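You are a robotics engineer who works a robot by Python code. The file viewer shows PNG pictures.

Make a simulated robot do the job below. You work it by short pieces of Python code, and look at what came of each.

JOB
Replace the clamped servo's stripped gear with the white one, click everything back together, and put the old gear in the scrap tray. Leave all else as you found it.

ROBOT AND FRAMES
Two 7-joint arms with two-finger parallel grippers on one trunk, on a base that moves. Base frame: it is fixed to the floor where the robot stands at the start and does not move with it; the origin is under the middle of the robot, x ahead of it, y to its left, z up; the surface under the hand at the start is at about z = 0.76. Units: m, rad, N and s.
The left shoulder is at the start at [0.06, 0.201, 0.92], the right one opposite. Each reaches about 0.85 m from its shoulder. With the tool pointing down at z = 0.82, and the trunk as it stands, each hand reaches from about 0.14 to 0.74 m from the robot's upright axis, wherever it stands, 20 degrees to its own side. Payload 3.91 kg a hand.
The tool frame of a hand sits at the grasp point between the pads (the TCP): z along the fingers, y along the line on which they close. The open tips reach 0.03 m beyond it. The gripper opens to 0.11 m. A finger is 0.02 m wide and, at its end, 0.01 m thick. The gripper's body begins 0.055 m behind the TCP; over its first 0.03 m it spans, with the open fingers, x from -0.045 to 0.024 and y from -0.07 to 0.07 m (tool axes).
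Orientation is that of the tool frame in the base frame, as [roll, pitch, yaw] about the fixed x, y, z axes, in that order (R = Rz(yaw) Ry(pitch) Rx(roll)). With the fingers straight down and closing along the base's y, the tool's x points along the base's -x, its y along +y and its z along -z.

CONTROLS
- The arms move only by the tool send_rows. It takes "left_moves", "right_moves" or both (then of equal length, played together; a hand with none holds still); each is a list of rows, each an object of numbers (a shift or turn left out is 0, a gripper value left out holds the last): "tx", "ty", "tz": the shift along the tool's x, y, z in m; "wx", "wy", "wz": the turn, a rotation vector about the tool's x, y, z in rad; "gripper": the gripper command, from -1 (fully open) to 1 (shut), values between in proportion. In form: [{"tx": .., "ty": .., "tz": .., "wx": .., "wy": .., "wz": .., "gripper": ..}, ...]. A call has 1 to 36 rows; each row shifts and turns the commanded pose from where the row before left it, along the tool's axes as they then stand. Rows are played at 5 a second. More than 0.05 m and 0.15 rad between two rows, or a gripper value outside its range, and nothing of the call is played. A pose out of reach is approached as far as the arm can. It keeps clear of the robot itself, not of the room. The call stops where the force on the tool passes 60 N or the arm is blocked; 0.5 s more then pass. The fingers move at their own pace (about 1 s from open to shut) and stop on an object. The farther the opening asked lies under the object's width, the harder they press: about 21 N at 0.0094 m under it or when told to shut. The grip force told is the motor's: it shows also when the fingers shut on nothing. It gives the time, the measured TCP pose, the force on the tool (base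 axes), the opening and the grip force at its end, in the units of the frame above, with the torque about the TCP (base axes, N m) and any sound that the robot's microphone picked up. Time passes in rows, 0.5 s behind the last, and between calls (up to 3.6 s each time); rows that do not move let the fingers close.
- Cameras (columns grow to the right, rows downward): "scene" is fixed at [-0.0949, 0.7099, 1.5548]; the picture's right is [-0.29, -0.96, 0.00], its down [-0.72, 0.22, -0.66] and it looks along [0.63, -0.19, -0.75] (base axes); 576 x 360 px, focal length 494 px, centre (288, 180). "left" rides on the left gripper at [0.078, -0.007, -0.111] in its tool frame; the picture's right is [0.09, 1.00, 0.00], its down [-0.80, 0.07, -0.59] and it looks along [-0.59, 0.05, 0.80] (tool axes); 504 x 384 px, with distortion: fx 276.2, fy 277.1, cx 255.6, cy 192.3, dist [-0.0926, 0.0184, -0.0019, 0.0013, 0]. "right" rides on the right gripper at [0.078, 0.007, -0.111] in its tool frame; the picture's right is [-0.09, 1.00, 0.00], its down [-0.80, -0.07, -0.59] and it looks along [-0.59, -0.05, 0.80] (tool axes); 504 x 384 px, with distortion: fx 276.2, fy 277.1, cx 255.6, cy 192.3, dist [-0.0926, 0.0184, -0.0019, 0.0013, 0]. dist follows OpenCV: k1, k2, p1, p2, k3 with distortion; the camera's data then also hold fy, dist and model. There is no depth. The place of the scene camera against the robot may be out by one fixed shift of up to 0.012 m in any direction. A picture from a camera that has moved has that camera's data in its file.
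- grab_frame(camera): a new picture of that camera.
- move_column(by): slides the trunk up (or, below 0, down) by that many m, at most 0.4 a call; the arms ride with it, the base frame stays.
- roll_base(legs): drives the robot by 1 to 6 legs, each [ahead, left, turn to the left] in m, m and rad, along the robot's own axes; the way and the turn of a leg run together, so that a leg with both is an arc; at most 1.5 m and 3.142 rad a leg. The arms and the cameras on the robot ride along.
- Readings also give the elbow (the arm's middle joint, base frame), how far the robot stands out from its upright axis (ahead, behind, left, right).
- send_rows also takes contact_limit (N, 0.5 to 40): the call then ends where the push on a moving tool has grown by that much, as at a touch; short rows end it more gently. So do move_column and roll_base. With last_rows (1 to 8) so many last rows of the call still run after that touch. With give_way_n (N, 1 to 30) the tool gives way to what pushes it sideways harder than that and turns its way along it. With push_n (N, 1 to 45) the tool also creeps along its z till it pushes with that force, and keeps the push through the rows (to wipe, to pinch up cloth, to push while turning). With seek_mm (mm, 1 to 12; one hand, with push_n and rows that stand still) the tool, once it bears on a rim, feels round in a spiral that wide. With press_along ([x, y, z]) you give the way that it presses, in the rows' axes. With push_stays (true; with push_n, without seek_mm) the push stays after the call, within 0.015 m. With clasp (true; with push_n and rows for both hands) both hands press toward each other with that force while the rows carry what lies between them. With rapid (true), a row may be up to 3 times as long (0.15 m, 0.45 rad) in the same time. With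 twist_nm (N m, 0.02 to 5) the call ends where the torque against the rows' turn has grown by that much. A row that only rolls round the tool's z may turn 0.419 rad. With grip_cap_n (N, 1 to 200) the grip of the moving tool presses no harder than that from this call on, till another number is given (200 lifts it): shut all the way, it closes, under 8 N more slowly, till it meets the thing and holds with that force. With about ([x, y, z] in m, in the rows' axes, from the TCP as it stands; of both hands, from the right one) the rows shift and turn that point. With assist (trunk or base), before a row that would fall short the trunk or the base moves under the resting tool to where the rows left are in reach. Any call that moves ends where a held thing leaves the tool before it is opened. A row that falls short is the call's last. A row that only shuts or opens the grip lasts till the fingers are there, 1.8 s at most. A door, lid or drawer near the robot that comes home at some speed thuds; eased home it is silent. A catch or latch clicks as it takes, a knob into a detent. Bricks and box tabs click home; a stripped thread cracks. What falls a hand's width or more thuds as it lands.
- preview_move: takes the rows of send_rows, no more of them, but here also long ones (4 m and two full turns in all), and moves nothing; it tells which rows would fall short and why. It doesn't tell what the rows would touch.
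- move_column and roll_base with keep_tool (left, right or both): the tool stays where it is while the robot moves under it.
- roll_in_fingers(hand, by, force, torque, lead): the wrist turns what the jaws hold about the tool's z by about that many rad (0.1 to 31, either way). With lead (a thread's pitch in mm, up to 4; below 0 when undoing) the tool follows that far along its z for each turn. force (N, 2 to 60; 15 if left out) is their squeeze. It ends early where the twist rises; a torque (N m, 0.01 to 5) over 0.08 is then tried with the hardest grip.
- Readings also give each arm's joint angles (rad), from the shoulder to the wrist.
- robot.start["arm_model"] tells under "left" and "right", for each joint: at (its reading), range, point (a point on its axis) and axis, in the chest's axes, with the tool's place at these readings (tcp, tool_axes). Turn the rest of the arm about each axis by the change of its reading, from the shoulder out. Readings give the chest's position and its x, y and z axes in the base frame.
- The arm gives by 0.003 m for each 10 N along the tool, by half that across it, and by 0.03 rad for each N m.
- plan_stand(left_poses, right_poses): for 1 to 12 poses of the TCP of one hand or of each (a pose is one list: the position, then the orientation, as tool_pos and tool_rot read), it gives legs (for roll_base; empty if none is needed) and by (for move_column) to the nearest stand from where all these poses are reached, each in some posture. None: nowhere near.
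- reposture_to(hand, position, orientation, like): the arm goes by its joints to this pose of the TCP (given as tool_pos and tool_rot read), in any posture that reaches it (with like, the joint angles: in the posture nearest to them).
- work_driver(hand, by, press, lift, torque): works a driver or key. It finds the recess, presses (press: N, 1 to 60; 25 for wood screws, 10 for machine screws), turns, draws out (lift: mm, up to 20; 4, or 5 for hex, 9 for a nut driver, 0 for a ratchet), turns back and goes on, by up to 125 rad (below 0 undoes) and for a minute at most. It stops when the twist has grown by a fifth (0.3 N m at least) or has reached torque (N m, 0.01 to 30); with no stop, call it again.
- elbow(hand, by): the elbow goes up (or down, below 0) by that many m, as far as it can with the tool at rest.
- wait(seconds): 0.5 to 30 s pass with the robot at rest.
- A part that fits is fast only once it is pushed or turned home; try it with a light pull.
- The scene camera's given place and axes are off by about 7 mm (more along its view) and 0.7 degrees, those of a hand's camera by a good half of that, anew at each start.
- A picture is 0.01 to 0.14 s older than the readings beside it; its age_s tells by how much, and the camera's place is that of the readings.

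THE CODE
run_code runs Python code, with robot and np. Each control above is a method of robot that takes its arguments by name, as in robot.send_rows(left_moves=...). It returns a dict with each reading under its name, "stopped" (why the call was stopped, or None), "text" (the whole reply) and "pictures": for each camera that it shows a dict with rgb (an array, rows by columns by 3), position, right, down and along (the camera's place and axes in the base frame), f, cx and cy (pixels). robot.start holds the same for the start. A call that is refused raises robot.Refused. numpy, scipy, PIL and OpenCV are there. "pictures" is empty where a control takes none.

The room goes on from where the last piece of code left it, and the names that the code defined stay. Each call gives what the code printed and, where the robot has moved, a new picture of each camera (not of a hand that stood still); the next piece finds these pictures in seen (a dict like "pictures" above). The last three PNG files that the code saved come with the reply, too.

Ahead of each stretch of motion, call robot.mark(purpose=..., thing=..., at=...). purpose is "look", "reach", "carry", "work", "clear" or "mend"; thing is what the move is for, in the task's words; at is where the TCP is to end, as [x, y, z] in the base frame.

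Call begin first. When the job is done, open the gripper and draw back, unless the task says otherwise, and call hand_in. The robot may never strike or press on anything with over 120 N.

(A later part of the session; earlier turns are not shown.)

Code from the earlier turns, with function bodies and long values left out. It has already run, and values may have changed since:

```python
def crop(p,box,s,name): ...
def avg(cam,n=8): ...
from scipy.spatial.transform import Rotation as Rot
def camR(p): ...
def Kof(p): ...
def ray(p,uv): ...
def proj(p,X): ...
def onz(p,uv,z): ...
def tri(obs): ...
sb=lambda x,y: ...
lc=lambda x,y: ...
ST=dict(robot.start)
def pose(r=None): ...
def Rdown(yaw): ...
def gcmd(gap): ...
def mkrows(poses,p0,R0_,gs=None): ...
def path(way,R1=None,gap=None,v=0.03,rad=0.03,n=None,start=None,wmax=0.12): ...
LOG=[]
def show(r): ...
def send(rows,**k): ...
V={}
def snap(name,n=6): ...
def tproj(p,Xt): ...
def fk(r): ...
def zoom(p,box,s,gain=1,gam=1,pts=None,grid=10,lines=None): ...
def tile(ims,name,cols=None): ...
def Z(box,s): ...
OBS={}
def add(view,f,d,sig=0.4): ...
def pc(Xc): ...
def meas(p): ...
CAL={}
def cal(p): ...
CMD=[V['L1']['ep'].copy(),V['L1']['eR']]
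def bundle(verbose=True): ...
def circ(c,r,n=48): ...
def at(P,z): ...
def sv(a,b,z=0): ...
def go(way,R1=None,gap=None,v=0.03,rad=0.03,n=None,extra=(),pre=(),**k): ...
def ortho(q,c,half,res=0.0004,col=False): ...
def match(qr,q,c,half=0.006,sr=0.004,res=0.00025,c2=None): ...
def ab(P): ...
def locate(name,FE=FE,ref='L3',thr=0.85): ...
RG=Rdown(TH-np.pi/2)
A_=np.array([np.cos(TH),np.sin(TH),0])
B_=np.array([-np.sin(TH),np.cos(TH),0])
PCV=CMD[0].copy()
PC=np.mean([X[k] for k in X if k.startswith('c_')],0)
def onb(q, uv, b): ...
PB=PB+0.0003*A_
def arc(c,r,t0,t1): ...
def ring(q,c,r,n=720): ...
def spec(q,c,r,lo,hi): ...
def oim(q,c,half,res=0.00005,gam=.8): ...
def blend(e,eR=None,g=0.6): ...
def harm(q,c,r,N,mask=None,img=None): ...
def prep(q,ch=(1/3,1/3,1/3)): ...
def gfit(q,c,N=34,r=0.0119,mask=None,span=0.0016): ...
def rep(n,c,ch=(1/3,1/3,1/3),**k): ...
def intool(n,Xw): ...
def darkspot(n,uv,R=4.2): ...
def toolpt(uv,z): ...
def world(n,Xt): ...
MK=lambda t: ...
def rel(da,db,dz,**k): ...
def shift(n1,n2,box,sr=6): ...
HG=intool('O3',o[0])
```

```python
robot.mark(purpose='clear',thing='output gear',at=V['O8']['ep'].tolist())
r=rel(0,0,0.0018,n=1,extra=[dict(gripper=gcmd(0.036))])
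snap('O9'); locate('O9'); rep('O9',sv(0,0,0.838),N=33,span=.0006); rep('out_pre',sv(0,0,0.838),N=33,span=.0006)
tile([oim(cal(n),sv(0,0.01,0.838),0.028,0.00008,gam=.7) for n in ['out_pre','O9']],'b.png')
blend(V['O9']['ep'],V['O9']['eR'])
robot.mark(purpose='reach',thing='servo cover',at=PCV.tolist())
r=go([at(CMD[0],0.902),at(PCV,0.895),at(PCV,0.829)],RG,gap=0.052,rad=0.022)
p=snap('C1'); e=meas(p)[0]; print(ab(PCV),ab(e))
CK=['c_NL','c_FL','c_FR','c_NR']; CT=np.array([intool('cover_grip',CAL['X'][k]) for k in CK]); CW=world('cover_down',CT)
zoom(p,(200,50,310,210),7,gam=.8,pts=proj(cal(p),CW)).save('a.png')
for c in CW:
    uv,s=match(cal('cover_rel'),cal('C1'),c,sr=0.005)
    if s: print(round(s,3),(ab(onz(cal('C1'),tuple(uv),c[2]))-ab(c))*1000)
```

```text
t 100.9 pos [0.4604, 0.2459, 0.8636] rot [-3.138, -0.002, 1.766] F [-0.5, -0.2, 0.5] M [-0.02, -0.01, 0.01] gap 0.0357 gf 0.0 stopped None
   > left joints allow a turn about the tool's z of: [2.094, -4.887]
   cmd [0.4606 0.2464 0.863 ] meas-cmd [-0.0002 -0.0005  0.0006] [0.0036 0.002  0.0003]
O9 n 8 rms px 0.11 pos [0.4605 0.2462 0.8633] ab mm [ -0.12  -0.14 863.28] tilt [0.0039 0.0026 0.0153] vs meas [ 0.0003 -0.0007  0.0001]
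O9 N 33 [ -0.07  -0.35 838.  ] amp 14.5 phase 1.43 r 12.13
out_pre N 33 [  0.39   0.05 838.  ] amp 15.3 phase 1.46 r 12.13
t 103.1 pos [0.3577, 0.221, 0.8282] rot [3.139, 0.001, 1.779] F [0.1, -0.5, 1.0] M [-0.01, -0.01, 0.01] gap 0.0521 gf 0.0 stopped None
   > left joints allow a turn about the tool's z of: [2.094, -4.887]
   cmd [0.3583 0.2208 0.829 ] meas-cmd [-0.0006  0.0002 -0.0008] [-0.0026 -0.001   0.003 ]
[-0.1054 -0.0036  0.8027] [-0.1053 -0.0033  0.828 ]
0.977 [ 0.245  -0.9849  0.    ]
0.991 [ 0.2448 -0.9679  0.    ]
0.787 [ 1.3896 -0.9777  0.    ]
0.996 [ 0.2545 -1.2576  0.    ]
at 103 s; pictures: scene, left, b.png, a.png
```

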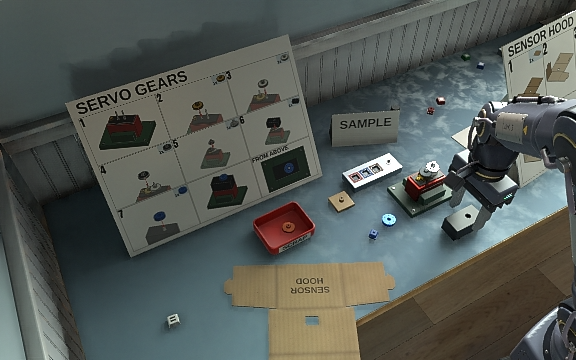

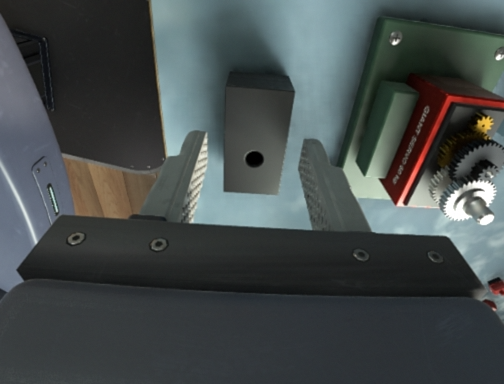

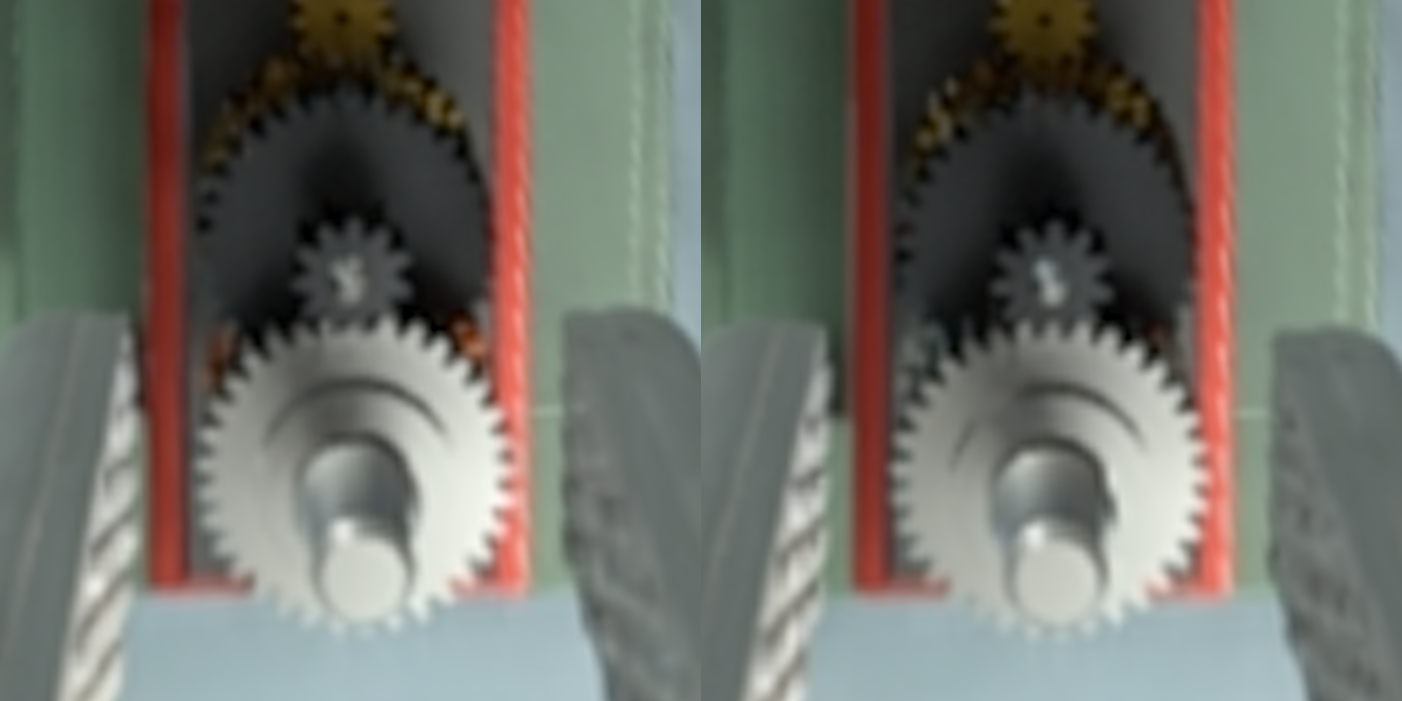

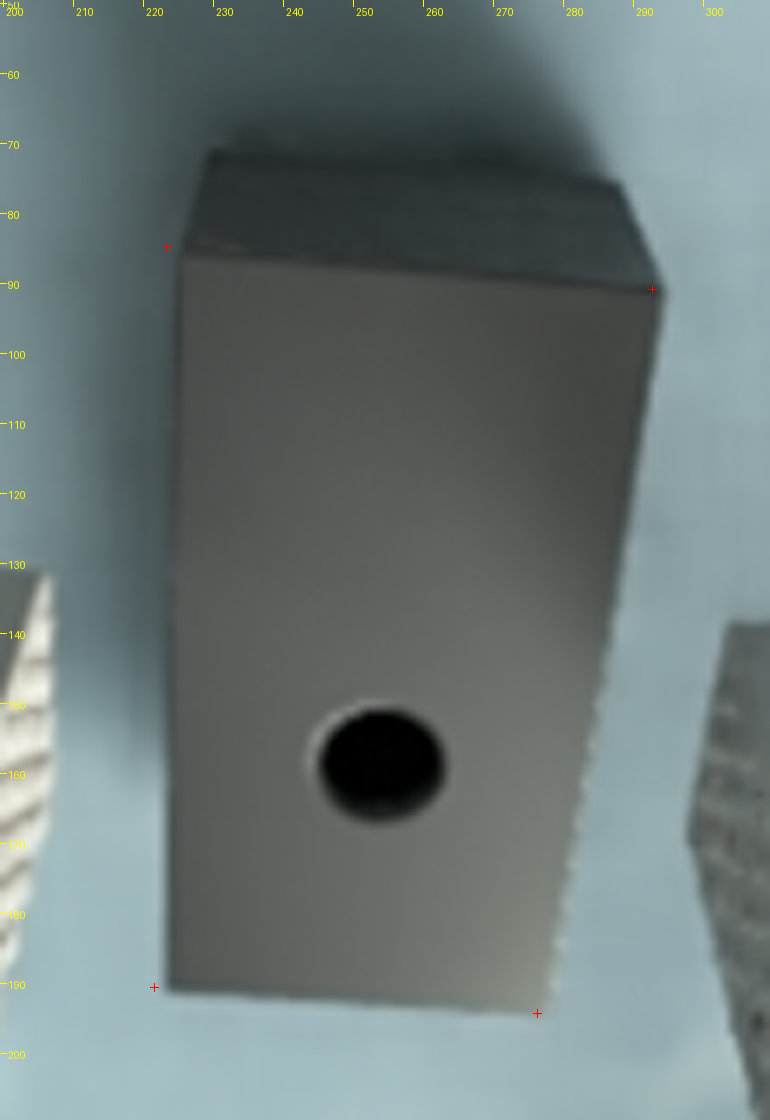

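```python
qc=cal('C1')
zoom(qc,(400,95,504,235),8,gam=.7).save('b.png')
blend(*meas(V['C1']),g=0.8)
r=go([V['cover_down']['ep']+0.0008*A_-0.0003*B_],RG,gap=0.046,n=4,extra=[dict(gripper=1.0)])
snap('C2'); 
CB=[(240,168,268,193),(214,208,228,221),(272,210,284,224),(290,98,304,112)]
print([shift('cover_down','C2',b) for b in CB])
assert 0.034<ST['left_finger_gap']<0.038
s=shift('cover_down','C2',CB[0]); dT=toolpt(np.array([252.5,181])+s[:2],0.0115)-toolpt((252.5,181),0.0115); print(dT)
CBOT=intool('cover_grip',at(PC,0.8116))+dT; CHOLE=intool('cover_grip',at(PB,0.8436))+dT
tgt=at(PC-RG.apply([CBOT[0],CBOT[1],0]),0.903)
robot.mark(purpose='carry',thing='servo cover',at=tgt.tolist())
r=go([at(CMD[0],0.918),at(tgt,0.918),tgt],RG,rad=0.03)
snap('C3'); locate('C3'); print('bottom',(ab(world('C3',CBOT))-ab(at(PC,0.8116)))*1000,'hole',ab(world('C3',CHOLE))*1000,[shift('cover_up','C3',b) for b in CB])
tile([zoom(V[n],(200,40,310,230),5,gam=.8) for n in ['cover_up','C3']],'a.png')
```

```text
t 105.2 pos [0.3594, 0.2202, 0.8033] rot [3.14, -0.006, 1.781] F [-0.9, -0.3, -0.8] M [0.01, -0.02, 0.0] gap 0.0361 gf 20.9 stopped None
   > left joints allow a turn about the tool's z of: [2.269, -4.887]
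   cmd [0.359  0.2205 0.8031] meas-cmd [ 0.0004 -0.0003  0.0002] [-0.0016  0.006   0.001 ]
[array([ 0.    , -1.875 ,  0.9986]), array([ 0.    , -1.75  ,  0.9985]), array([-0.25  , -2.25  ,  0.9282]), array([ 0.    , -1.5   ,  0.9986])]
[ 0.0012 -0.0001  0.    ]
t 107.6 pos [0.459, 0.2543, 0.9022] rot [3.14, -0.006, 1.781] F [0.1, -0.2, -0.3] M [0.03, -0.01, 0.01] gap 0.0361 gf 21.6 stopped None
   > left joints allow a turn about the tool's z of: [1.92, -4.887]
   cmd [0.4591 0.2533 0.903 ] meas-cmd [-0.0001  0.001  -0.0008] [-0.0016  0.006   0.001 ]
C3 n 9 rms px 0.09 pos [0.459  0.2545 0.9025] ab mm [  0.14   8.23 902.47] tilt [-0.0019  0.006  -0.0009] vs meas [ 0.0004 -0.0006  0.0002]
bottom [ 0.1854  1.4209 47.3365] hole [  0.0273   1.1578 890.8697] [array([-0.125 , -1.625 ,  0.9935]), array([ 0.125 , -1.625 ,  0.9905]), array([ 0.125 , -2.375 ,  0.9741]), array([ 0.    , -1.5   ,  0.9967])]
at 108 s; pictures: scene, left, b.png, a.png
```

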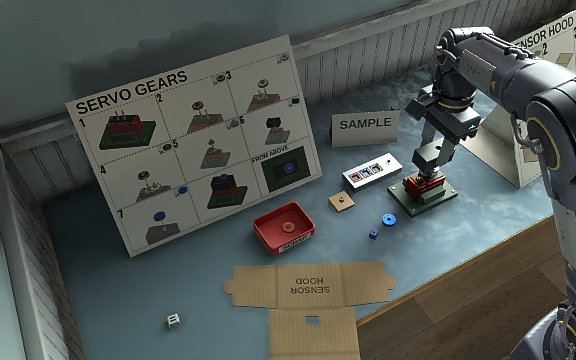

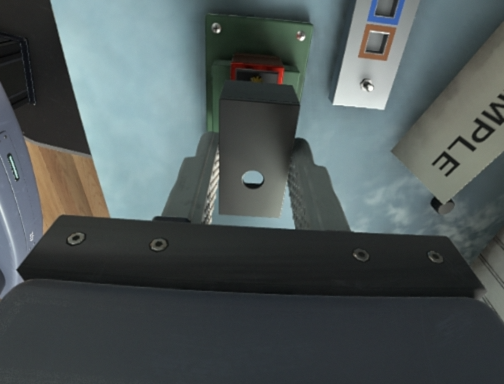

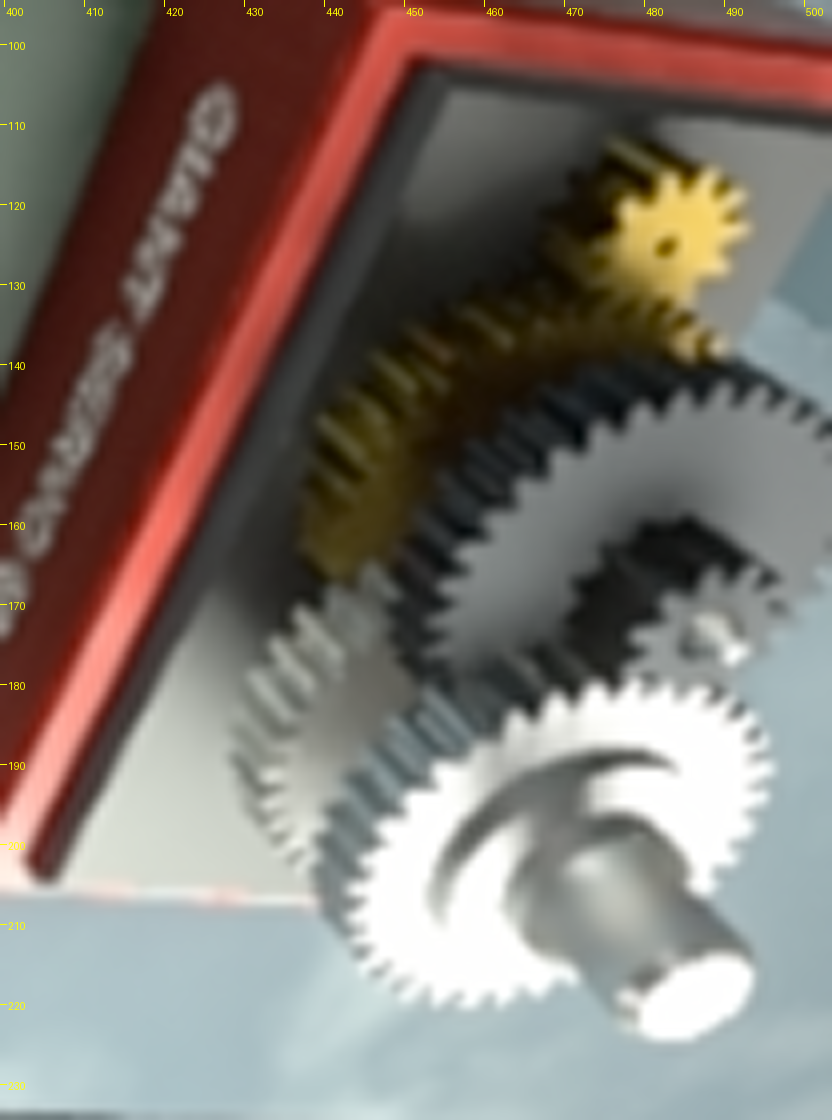

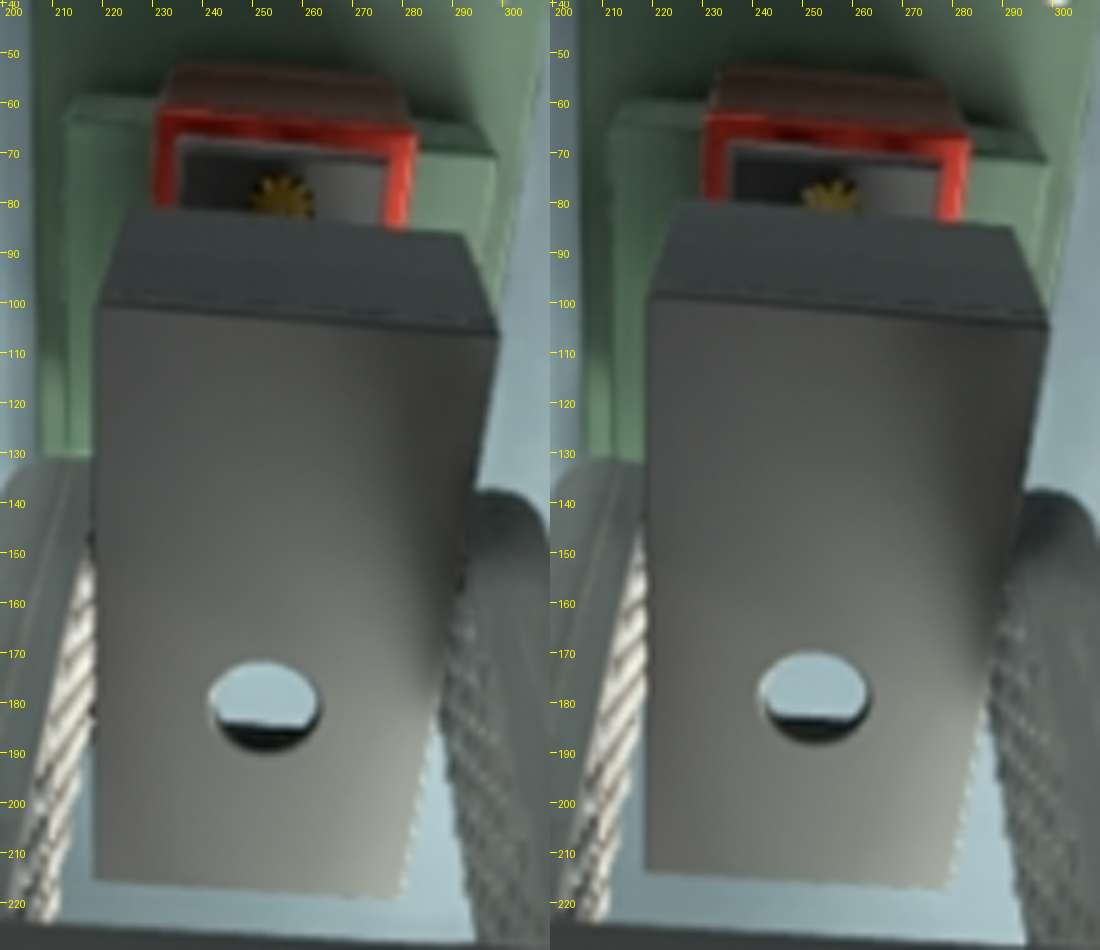

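```python
CMD[0]=V['C3']['ep'].copy()
robot.mark(purpose='carry',thing='servo cover',at=at(CMD[0],0.8555).tolist())
r=go([at(CMD[0]-0.0006*B_,0.865)],n=8,contact_limit=4)
snap('C4'); locate('C4'); print('bottom',(ab(world('C4',CBOT))-ab(at(PC,0.8116)))*1000,'hole',ab(world('C4',CHOLE))*1000,[shift('C3','C4',b) for b in CB[1:]])
zoom(V['C4'],(200,40,310,230),5,gam=.8).save('a.png')
```

```text
t 109.8 pos [0.458, 0.2538, 0.8661] rot [3.139, -0.006, 1.781] F [-0.5, 0.8, -0.4] M [-0.01, 0.01, -0.03] gap 0.0361 gf 21.1 stopped None
   > left joints allow a turn about the tool's z of: [2.094, -4.887]
   cmd [0.4591 0.2539 0.865 ] meas-cmd [-0.0011 -0.0001  0.0011] [-0.0026  0.006   0.001 ]
C4 n 9 rms px 0.1 pos [0.4595 0.2528 0.8664] ab mm [  0.25   6.54 866.36] tilt [-0.0023  0.0055  0.001 ] vs meas [ 0.0009 -0.0014  0.0003]
bottom [ 0.3195 -0.2976 11.2242] hole [  0.1336  -0.5416 854.7622] [array([0.125 , 0.    , 0.9973]), array([0.5   , 0.125 , 0.9829]), array([0.125 , 0.375 , 0.9916])]
at 110 s; pictures: scene, left, a.png
```

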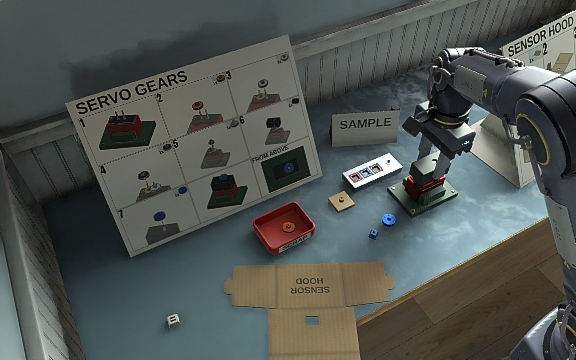

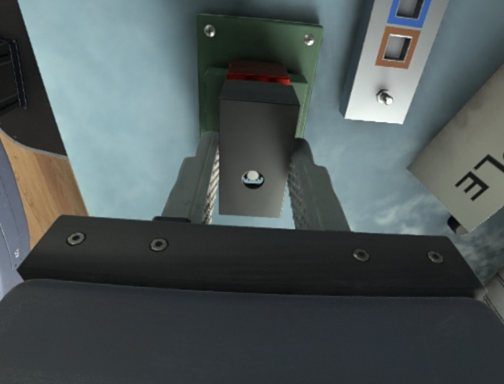

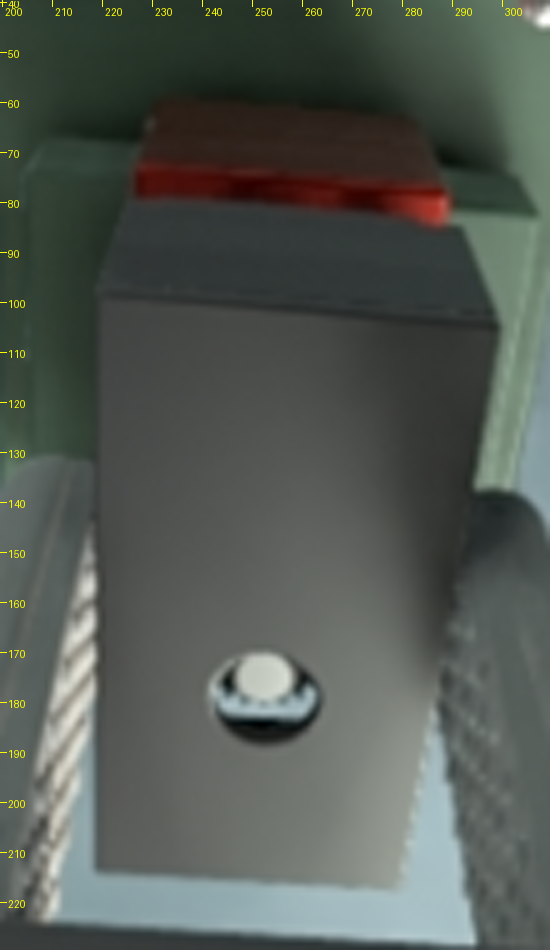

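```python
CMD[0]=V['C4']['ep'].copy()
robot.mark(purpose='work',thing='servo cover',at=at(CMD[0],0.8553).tolist())
r=go([at(CMD[0]+0.0002*B_-0.0001*A_,0.850)],n=10,contact_limit=16)
def cstate(n):
    snap(n); locate(n); print('bottom',(ab(world(n,CBOT))-ab(at(PC,0.8116)))*1000,[shift('C4',n,b) for b in CB[1:]])
    tile([zoom(V[k],(200,40,310,230),5,gam=.8) for k in ['cover_grip',n]],'a.png')
cstate('C5')
```

```text
t 112.0 pos [0.4597, 0.2541, 0.8553] rot [3.14, -0.004, 1.781] F [-1.9, 3.5, 13.3] M [-0.06, 0.11, -0.05] gap 0.0361 gf 21.2 stopped None
   > left joints allow a turn about the tool's z of: [2.094, -4.887]
   > heard: snap
   cmd [0.4593 0.253  0.85  ] meas-cmd [0.0004 0.0011 0.0053] [-0.0016  0.004   0.001 ]
C5 n 9 rms px 0.12 pos [0.459  0.2539 0.8561] ab mm [  0.02   7.7  856.09] tilt [-0.0019  0.0043 -0.0006] vs meas [-0.0002 -0.0003  0.0004]
bottom [0.0627 0.8156 0.9541] [array([0.    , 0.125 , 0.9984]), array([0.125 , 0.125 , 0.9958]), array([-0.125 , -0.25  ,  0.9949])]
at 112 s; pictures: scene, left, a.png
```

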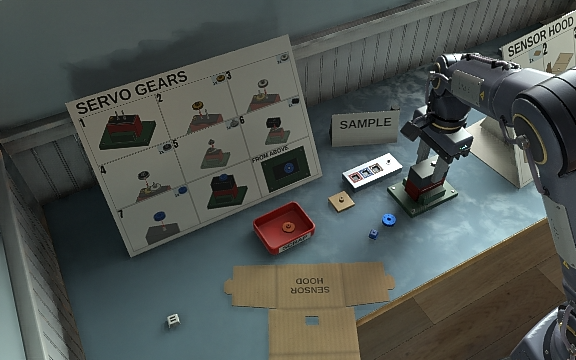

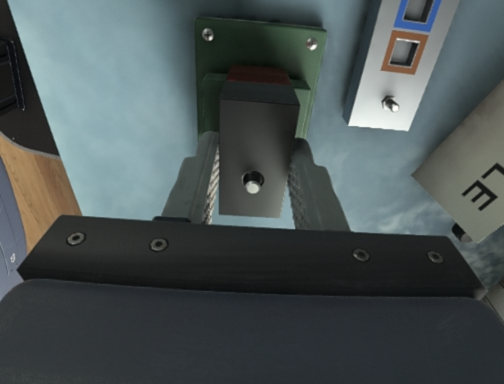

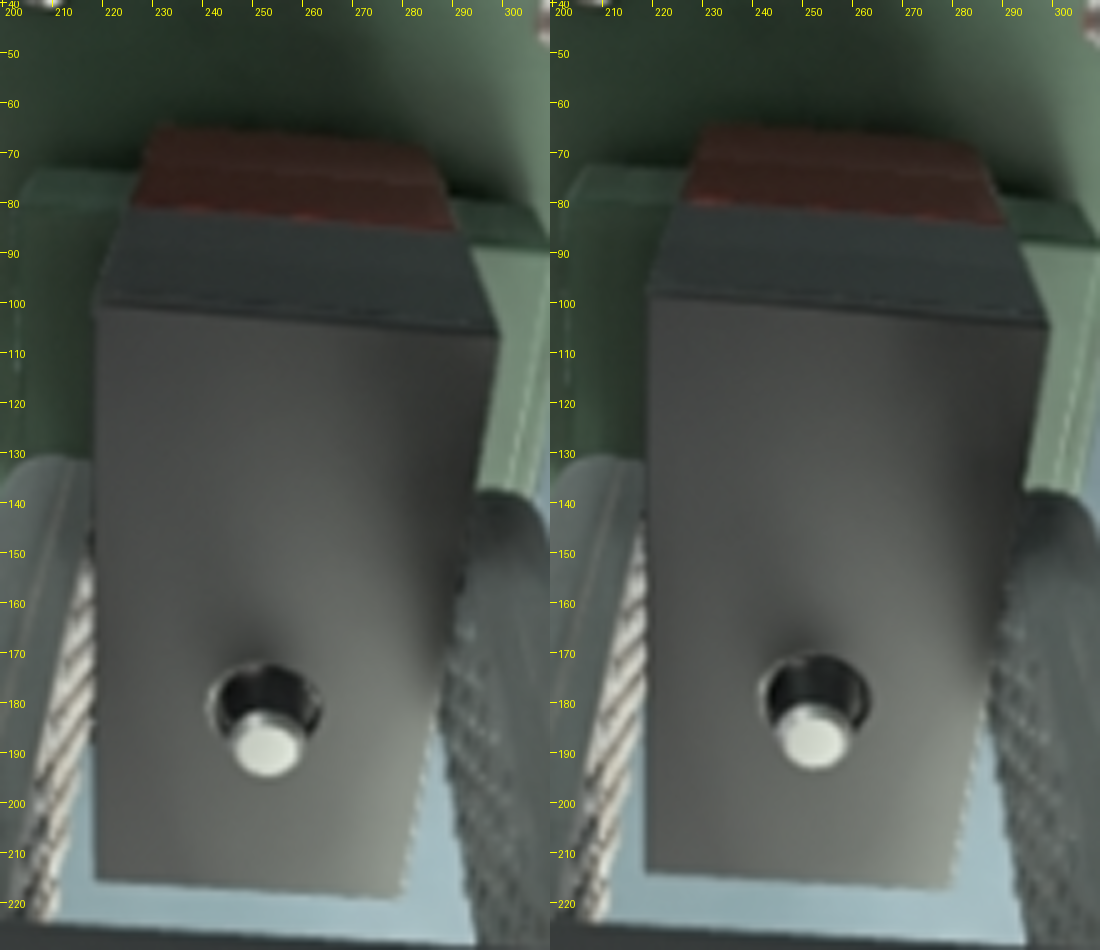

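```python
r=rel(0,0.0004,0.006,n=3,extra=[{},{}])
cstate('C6')
```

```text
t 113.0 pos [0.4598, 0.2541, 0.8554] rot [3.14, -0.004, 1.781] F [-1.7, 1.3, -0.1] M [-0.08, 0.01, 0.02] gap 0.0361 gf 21.3 stopped None
   > left joints allow a turn about the tool's z of: [2.094, -4.887]
   cmd [0.4592 0.2534 0.856 ] meas-cmd [ 0.0006  0.0007 -0.0006] [-0.0016  0.004   0.001 ]
C6 n 9 rms px 0.14 pos [0.459  0.254  0.8559] ab mm [  0.04   7.76 855.91] tilt [-0.0019  0.0042  0.0004] vs meas [-0.0003 -0.0002  0.0001]
bottom [0.0896 0.8742 0.7799] [array([0.    , 0.125 , 0.9984]), array([0.125 , 0.125 , 0.9956]), array([-0.125 , -0.25  ,  0.9953])]
at 113 s; pictures: scene, a.png
```

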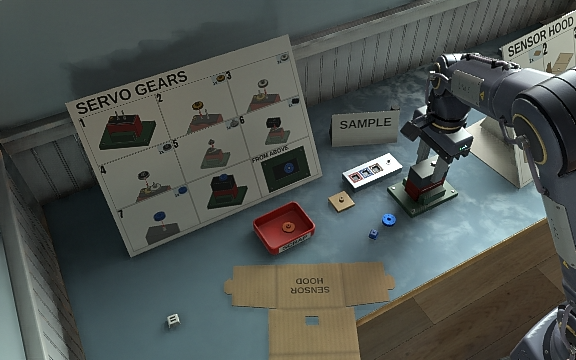

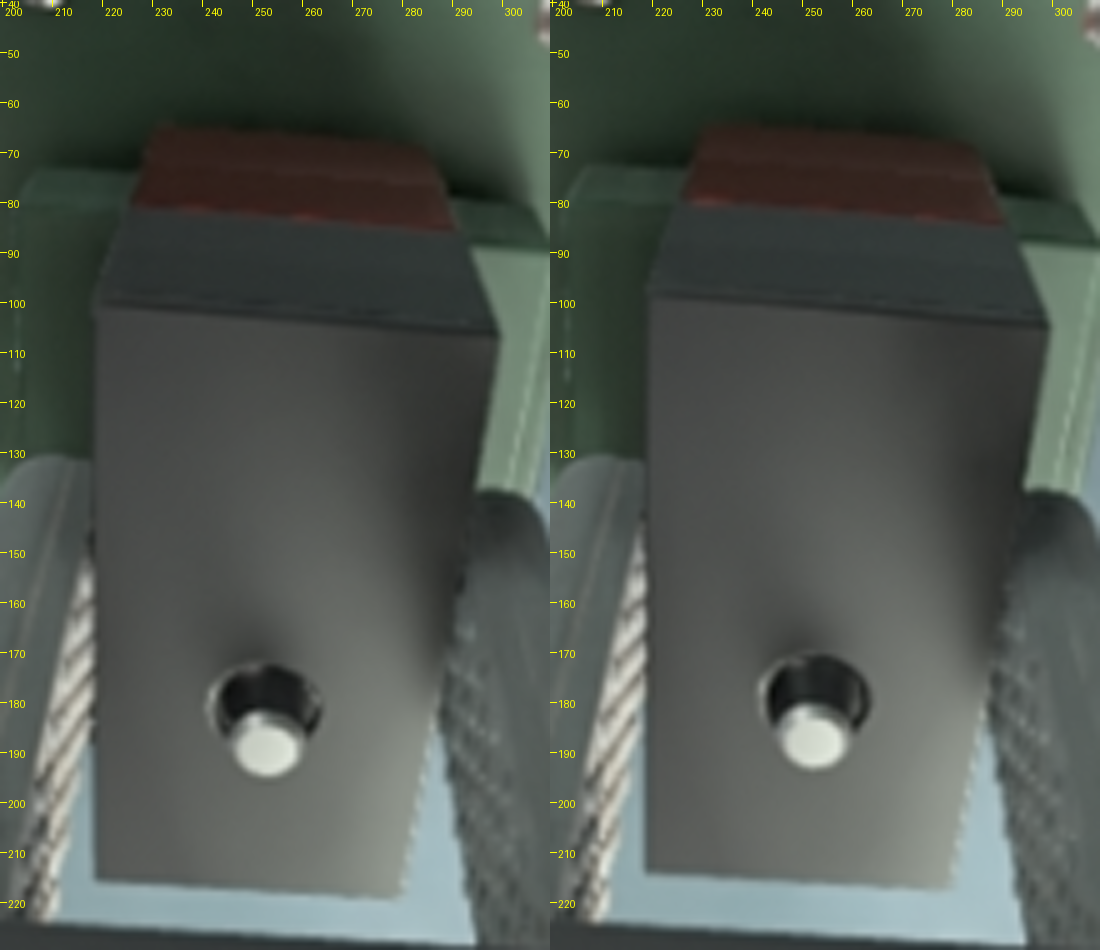

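```python
r=rel(-0.0002,0.0002,0.0011,n=1,extra=[{},{},{}])
cstate('C7')
```

```text
t 113.9 pos [0.4598, 0.2541, 0.8554] rot [3.14, -0.004, 1.781] F [-2.5, 1.5, -3.2] M [-0.04, 0.05, 0.03] gap 0.0361 gf 20.5 stopped None
   > left joints allow a turn about the tool's z of: [2.094, -4.887]
   cmd [0.459  0.2535 0.8571] meas-cmd [ 0.0008  0.0006 -0.0017] [-0.0016  0.004   0.001 ]
C7 n 9 rms px 0.12 pos [0.459  0.2539 0.8561] ab mm [  0.05   7.7  856.08] tilt [-0.0014  0.0043 -0.0006] vs meas [-0.0002 -0.0003  0.0003]
bottom [0.0755 0.8182 0.9438] [array([0.    , 0.125 , 0.9985]), array([0.125 , 0.125 , 0.9951]), array([-0.125 , -0.125 ,  0.9955])]
at 114 s; pictures: scene, a.png
```

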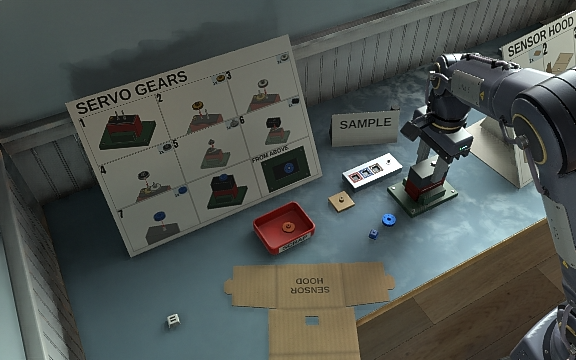

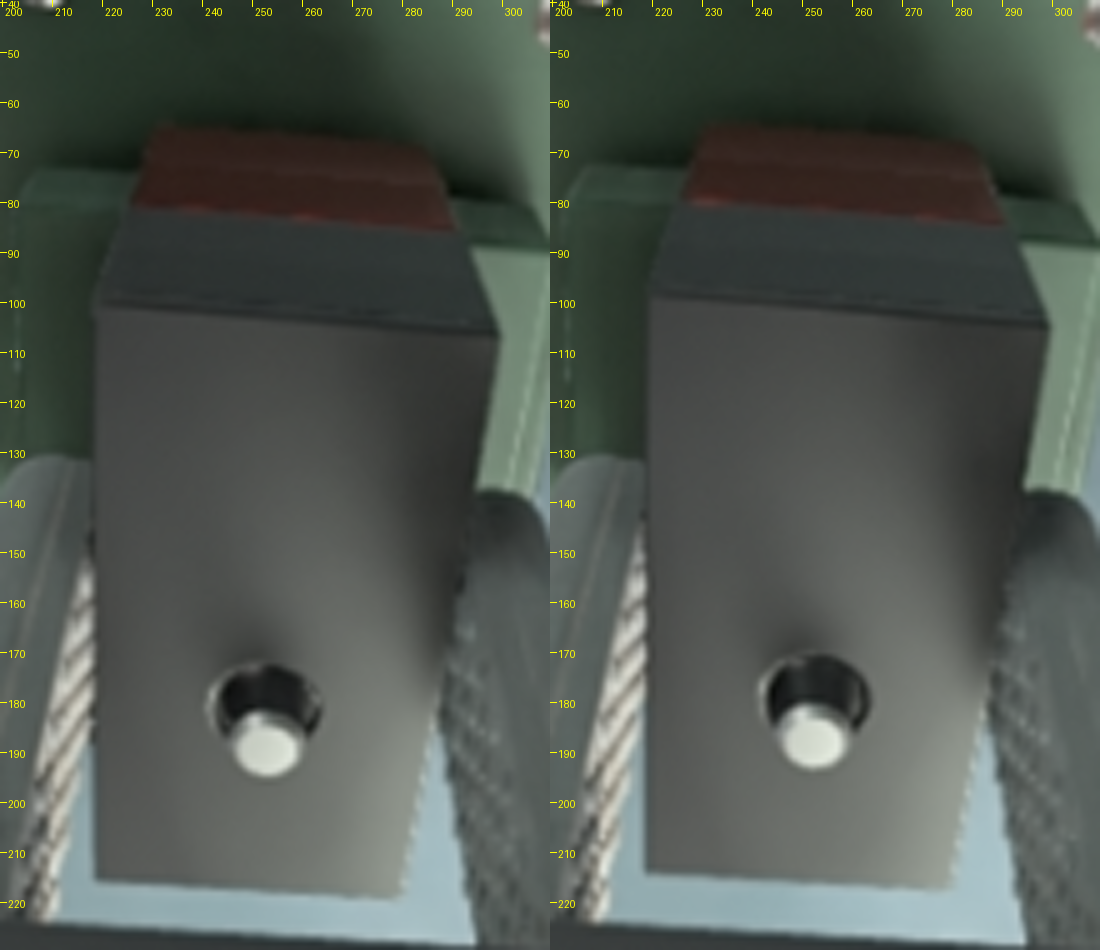

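```python
robot.mark(purpose='clear',thing='servo cover',at=CMD[0].tolist())
send([dict(gripper=gcmd(0.048))])
PHm=meas(V['horn_down'])[0]
robot.mark(purpose='reach',thing='servo horn',at=PHm.tolist())
CMD[1]=RG*Rot.from_rotvec([-0.001,0.002,0])
r=go([at(CMD[0],0.897),at(PHm,0.897),at(PHm,0.811)],RG,gap=0.04,rad=0.03)
p=snap('H1'); e=meas(p)[0]; print(ab(PHm),ab(e))
HT=intool('horn_grip',CAL['X']['h_0']); HWd=world('horn_down',HT); print(HT,ab(HWd))
uv,s=match(cal('horn_down'),cal('H1'),HWd,half=0.009,sr=0.005); hh=onz(cal('H1'),tuple(uv),HWd[2]); print(s,ab(hh))
zoom(p,(210,90,300,190),8,gam=.8,pts=[uv]).save('a.png')
```

```text
t 115.1 pos [0.4593, 0.2539, 0.8556] rot [-3.141, -0.004, 1.781] F [0.2, -0.2, -0.4] M [0.02, 0.0, 0.05] gap 0.0482 gf 0.0 stopped None
   > left joints allow a turn about the tool's z of: [2.094, -4.887]
t 117.5 pos [0.4092, 0.3526, 0.8108] rot [-3.142, 0.001, 1.78] F [0.2, 0.8, 0.2] M [-0.05, 0.02, 0.03] gap 0.0393 gf 0.1 stopped None
   > left joints allow a turn about the tool's z of: [1.745, -5.236]
   cmd [0.4104 0.3529 0.811 ] meas-cmd [-0.0012 -0.0003 -0.0002] [-0.0004 -0.001   0.002 ]
[-0.0267  0.1146  0.795 ] [-0.0275  0.115   0.8109]
[-0.001  -0.0001  0.0244] [-0.0268  0.1137  0.7706]
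0.9253255 [-0.0268  0.1127  0.7706]
at 117 s; pictures: scene, left, a.png
```

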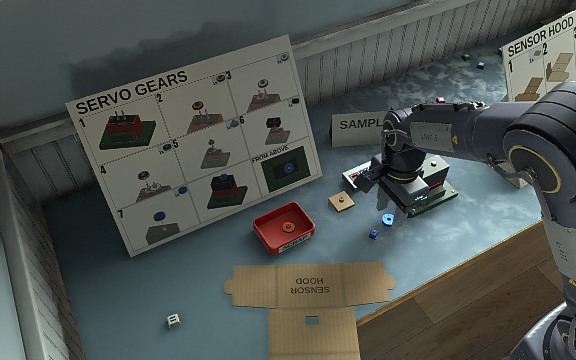

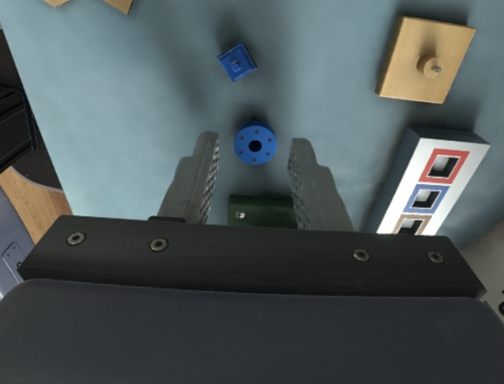

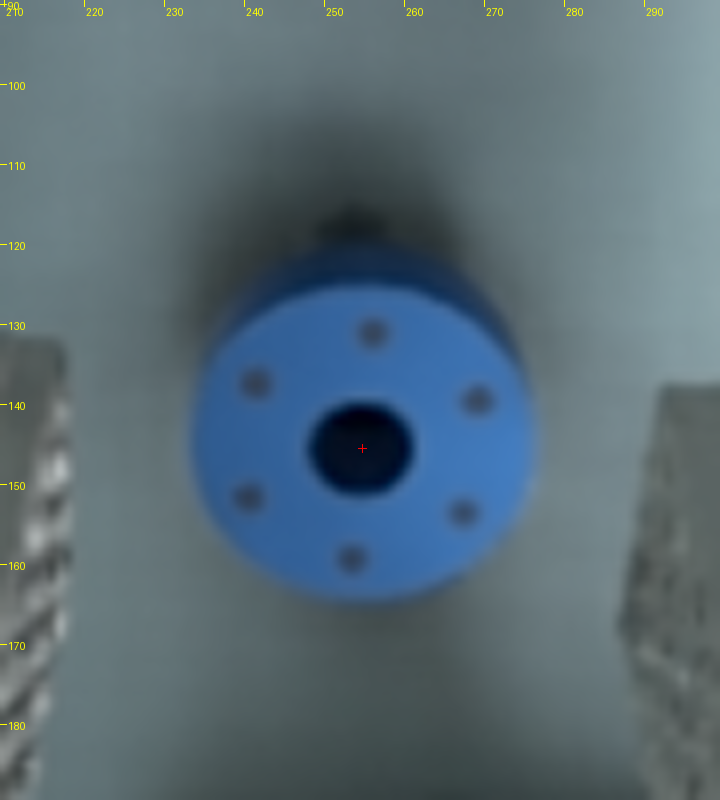

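```python
blend(*meas(V['H1']),g=0.9)
r=go([at(hh+0.0009*B_-0.0003*A_,0.7947)],RG,gap=0.036,n=3,extra=[dict(gripper=1.0)])
snap('H2'); assert 0.022<ST['left_finger_gap']<0.027
def horn_in_tool(n):
    s=shift('horn_down',n,(243,147,265,167))[:2]
    U=np.array([darkspot(n,OBS[('horn_grip','h_%d'%i)][0]+s,3.6) for i in range(1,7)])
    P_=np.array([toolpt(u,0.0244) for u in U]); return P_.mean(0),np.linalg.norm(P_-P_.mean(0),axis=1).mean(),U
h0=horn_in_tool('horn_down');h1=horn_in_tool('H2');print(h0[:2],h1[:2],(h1[2]-h0[2]).round(2).tolist(),meas(V['H2'])[0])
HT2=h1[0]
tgt=at(PB-RG.apply([HT2[0],HT2[1],0]),0.8895)
robot.mark(purpose='carry',thing='servo horn',at=tgt.tolist())
blend(*meas(V['H2']),g=0.3)
r=go([at(CMD[0],0.905),at(tgt,0.905),tgt],RG,rad=0.035)
snap('H3'); locate('H3'); HT2=horn_in_tool('H3')[0]; print(HT2,'bore',ab(world('H3',HT2+[0,0,0.0105]))*1000,'orig',ab(world('horn_grip',h0[0]+[0,0,0.0105]))*1000)
zoom(V['H3'],(210,90,300,190),8,gam=.8).save('a.png')
```

```text
t 119.1 pos [0.4121, 0.3517, 0.7949] rot [-3.14, -0.007, 1.782] F [0.0, 0.5, -0.2] M [0.05, 0.01, 0.01] gap 0.0241 gf 20.7 stopped None
   > left joints allow a turn about the tool's z of: [1.745, -5.236]
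   cmd [0.4103 0.3517 0.7947] meas-cmd [ 0.0018 -0.      0.0002] [ 0.0016  0.007  -0.    ]
(array([-0.0011, -0.    ,  0.0244]), np.float64(0.009635950100982048)) (array([0.0005, 0.0001, 0.0244]), np.float64(0.009657050600555583)) [[0.56, -2.77], [0.44, -2.77], [0.71, -2.61], [0.35, -2.38], [0.2, -2.26], [0.27, -2.44]] [0.4116 0.3516 0.7948]
t 121.5 pos [0.4598, 0.2451, 0.8892] rot [3.139, 0.007, 1.782] F [-1.0, -0.1, 0.4] M [0.05, -0.03, 0.05] gap 0.0241 gf 20.7 stopped None
   > left joints allow a turn about the tool's z of: [2.094, -4.887]
   cmd [0.4606 0.2459 0.8895] meas-cmd [-0.0008 -0.0008 -0.0003] [-0.0026 -0.007  -0.    ]
H3 n 8 rms px 0.09 pos [0.4604 0.246  0.8902] ab mm [ -0.22  -0.34 890.24] tilt [-0.0031 -0.0059 -0.0016] vs meas [0.0003 0.0004 0.0004]
[ 0.0005 -0.      0.0244] bore [ -0.1279  -0.0493 855.3394] orig [ -0.2872  -0.0138 845.1023]
at 122 s; pictures: scene, left, a.png
```

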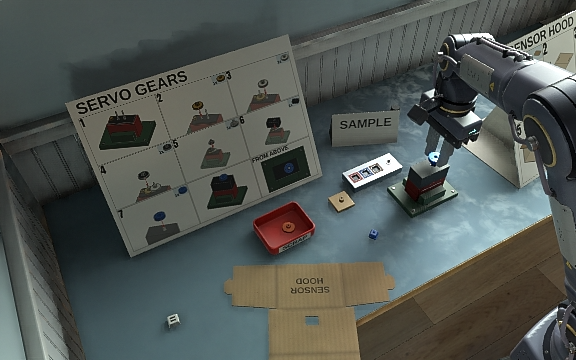

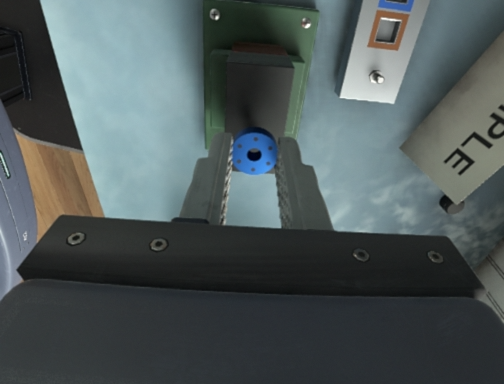

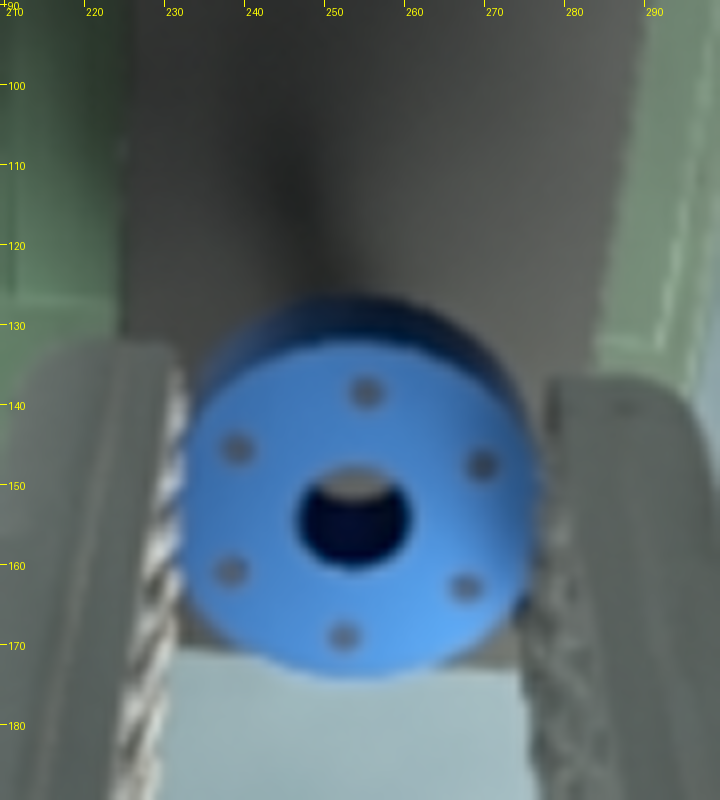

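```python
CMD[0]=V['H3']['ep'].copy()
robot.mark(purpose='work',thing='servo horn',at=at(CMD[0],0.88).tolist())
r=go([at(CMD[0],0.8745)],n=10,contact_limit=16)
def hstate(n):
    snap(n); locate(n); h=horn_in_tool(n)[0]; print(h,'bore',ab(world(n,h+[0,0,0.0105]))*1000)
    tile([zoom(V[k],(205,50,305,190),7,gam=.8) for k in ['horn_grip',n]],'a.png')
hstate('H4')
```

```text
t 123.7 pos [0.4609, 0.2447, 0.8794] rot [3.14, 0.005, 1.78] F [-1.5, 0.1, 12.2] M [0.03, 0.08, 0.03] gap 0.0241 gf 21.4 stopped None
   > left joints allow a turn about the tool's z of: [2.094, -4.887]
   > heard: snap
   cmd [0.4604 0.246  0.8745] meas-cmd [ 0.0005 -0.0013  0.0049] [-0.0016 -0.005   0.002 ]
H4 n 8 rms px 0.12 pos [0.4611 0.2456 0.879 ] ab mm [  0.35  -0.92 878.95] tilt [-0.0013 -0.0044 -0.    ] vs meas [0.     0.0005 0.0002]
[0.0003 0.     0.0244] bore [  0.403   -0.7543 844.0502]
at 124 s; pictures: scene, left, a.png
```

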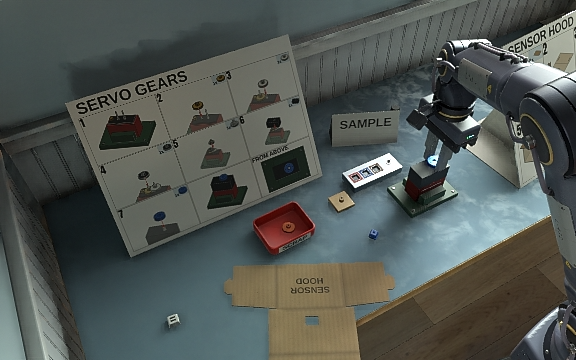

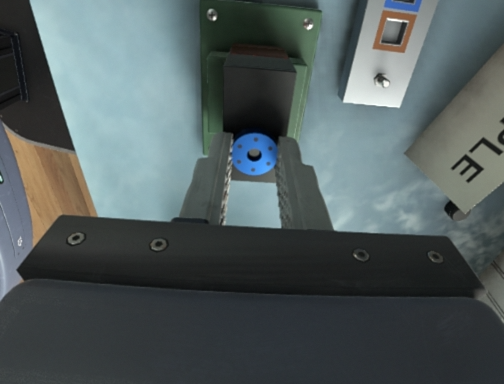

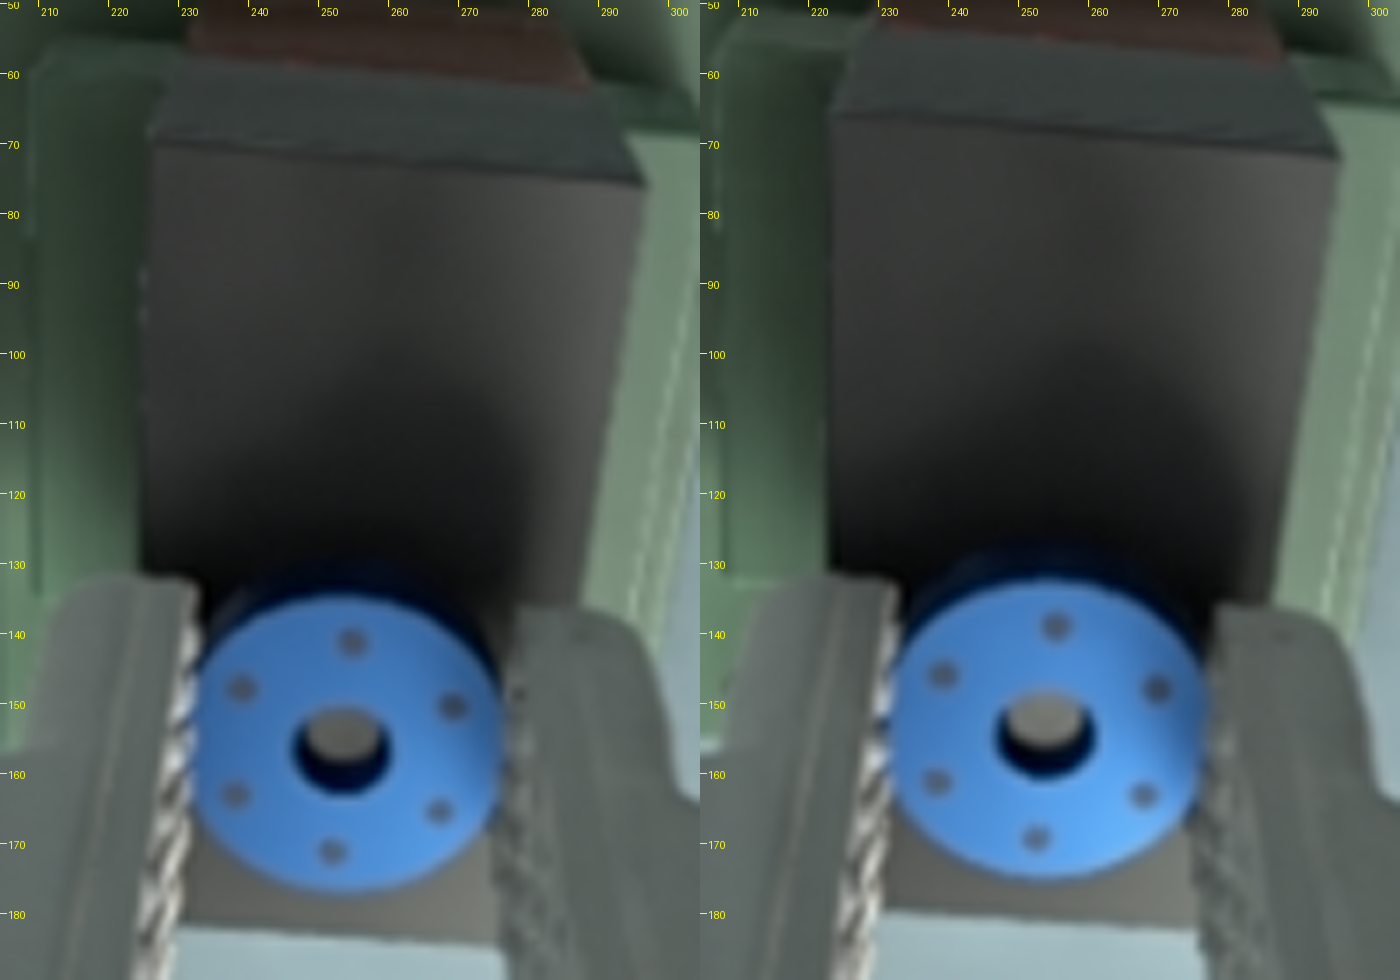

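```python
r=rel(-0.0001,0,0.0058,n=3,extra=[{},{},{}])
hstate('H5')
```

```text
t 125.0 pos [0.4614, 0.2458, 0.8793] rot [-3.141, 0.005, 1.78] F [-1.3, 2.5, -1.3] M [0.0, 0.04, 0.0] gap 0.0241 gf 21.0 stopped None
   > left joints allow a turn about the tool's z of: [2.094, -4.887]
   cmd [0.4603 0.246  0.8803] meas-cmd [ 0.0011 -0.0002 -0.001 ] [ 0.0006 -0.005   0.002 ]
H5 n 8 rms px 0.09 pos [0.4612 0.2457 0.8798] ab mm [  0.47  -0.84 879.77] tilt [ 0.0004 -0.005  -0.0003] vs meas [0.0002 0.0001 0.0004]
[ 0.0003 -0.      0.0244] bore [  0.4472  -0.6905 844.8652]
at 125 s; pictures: scene, a.png
```

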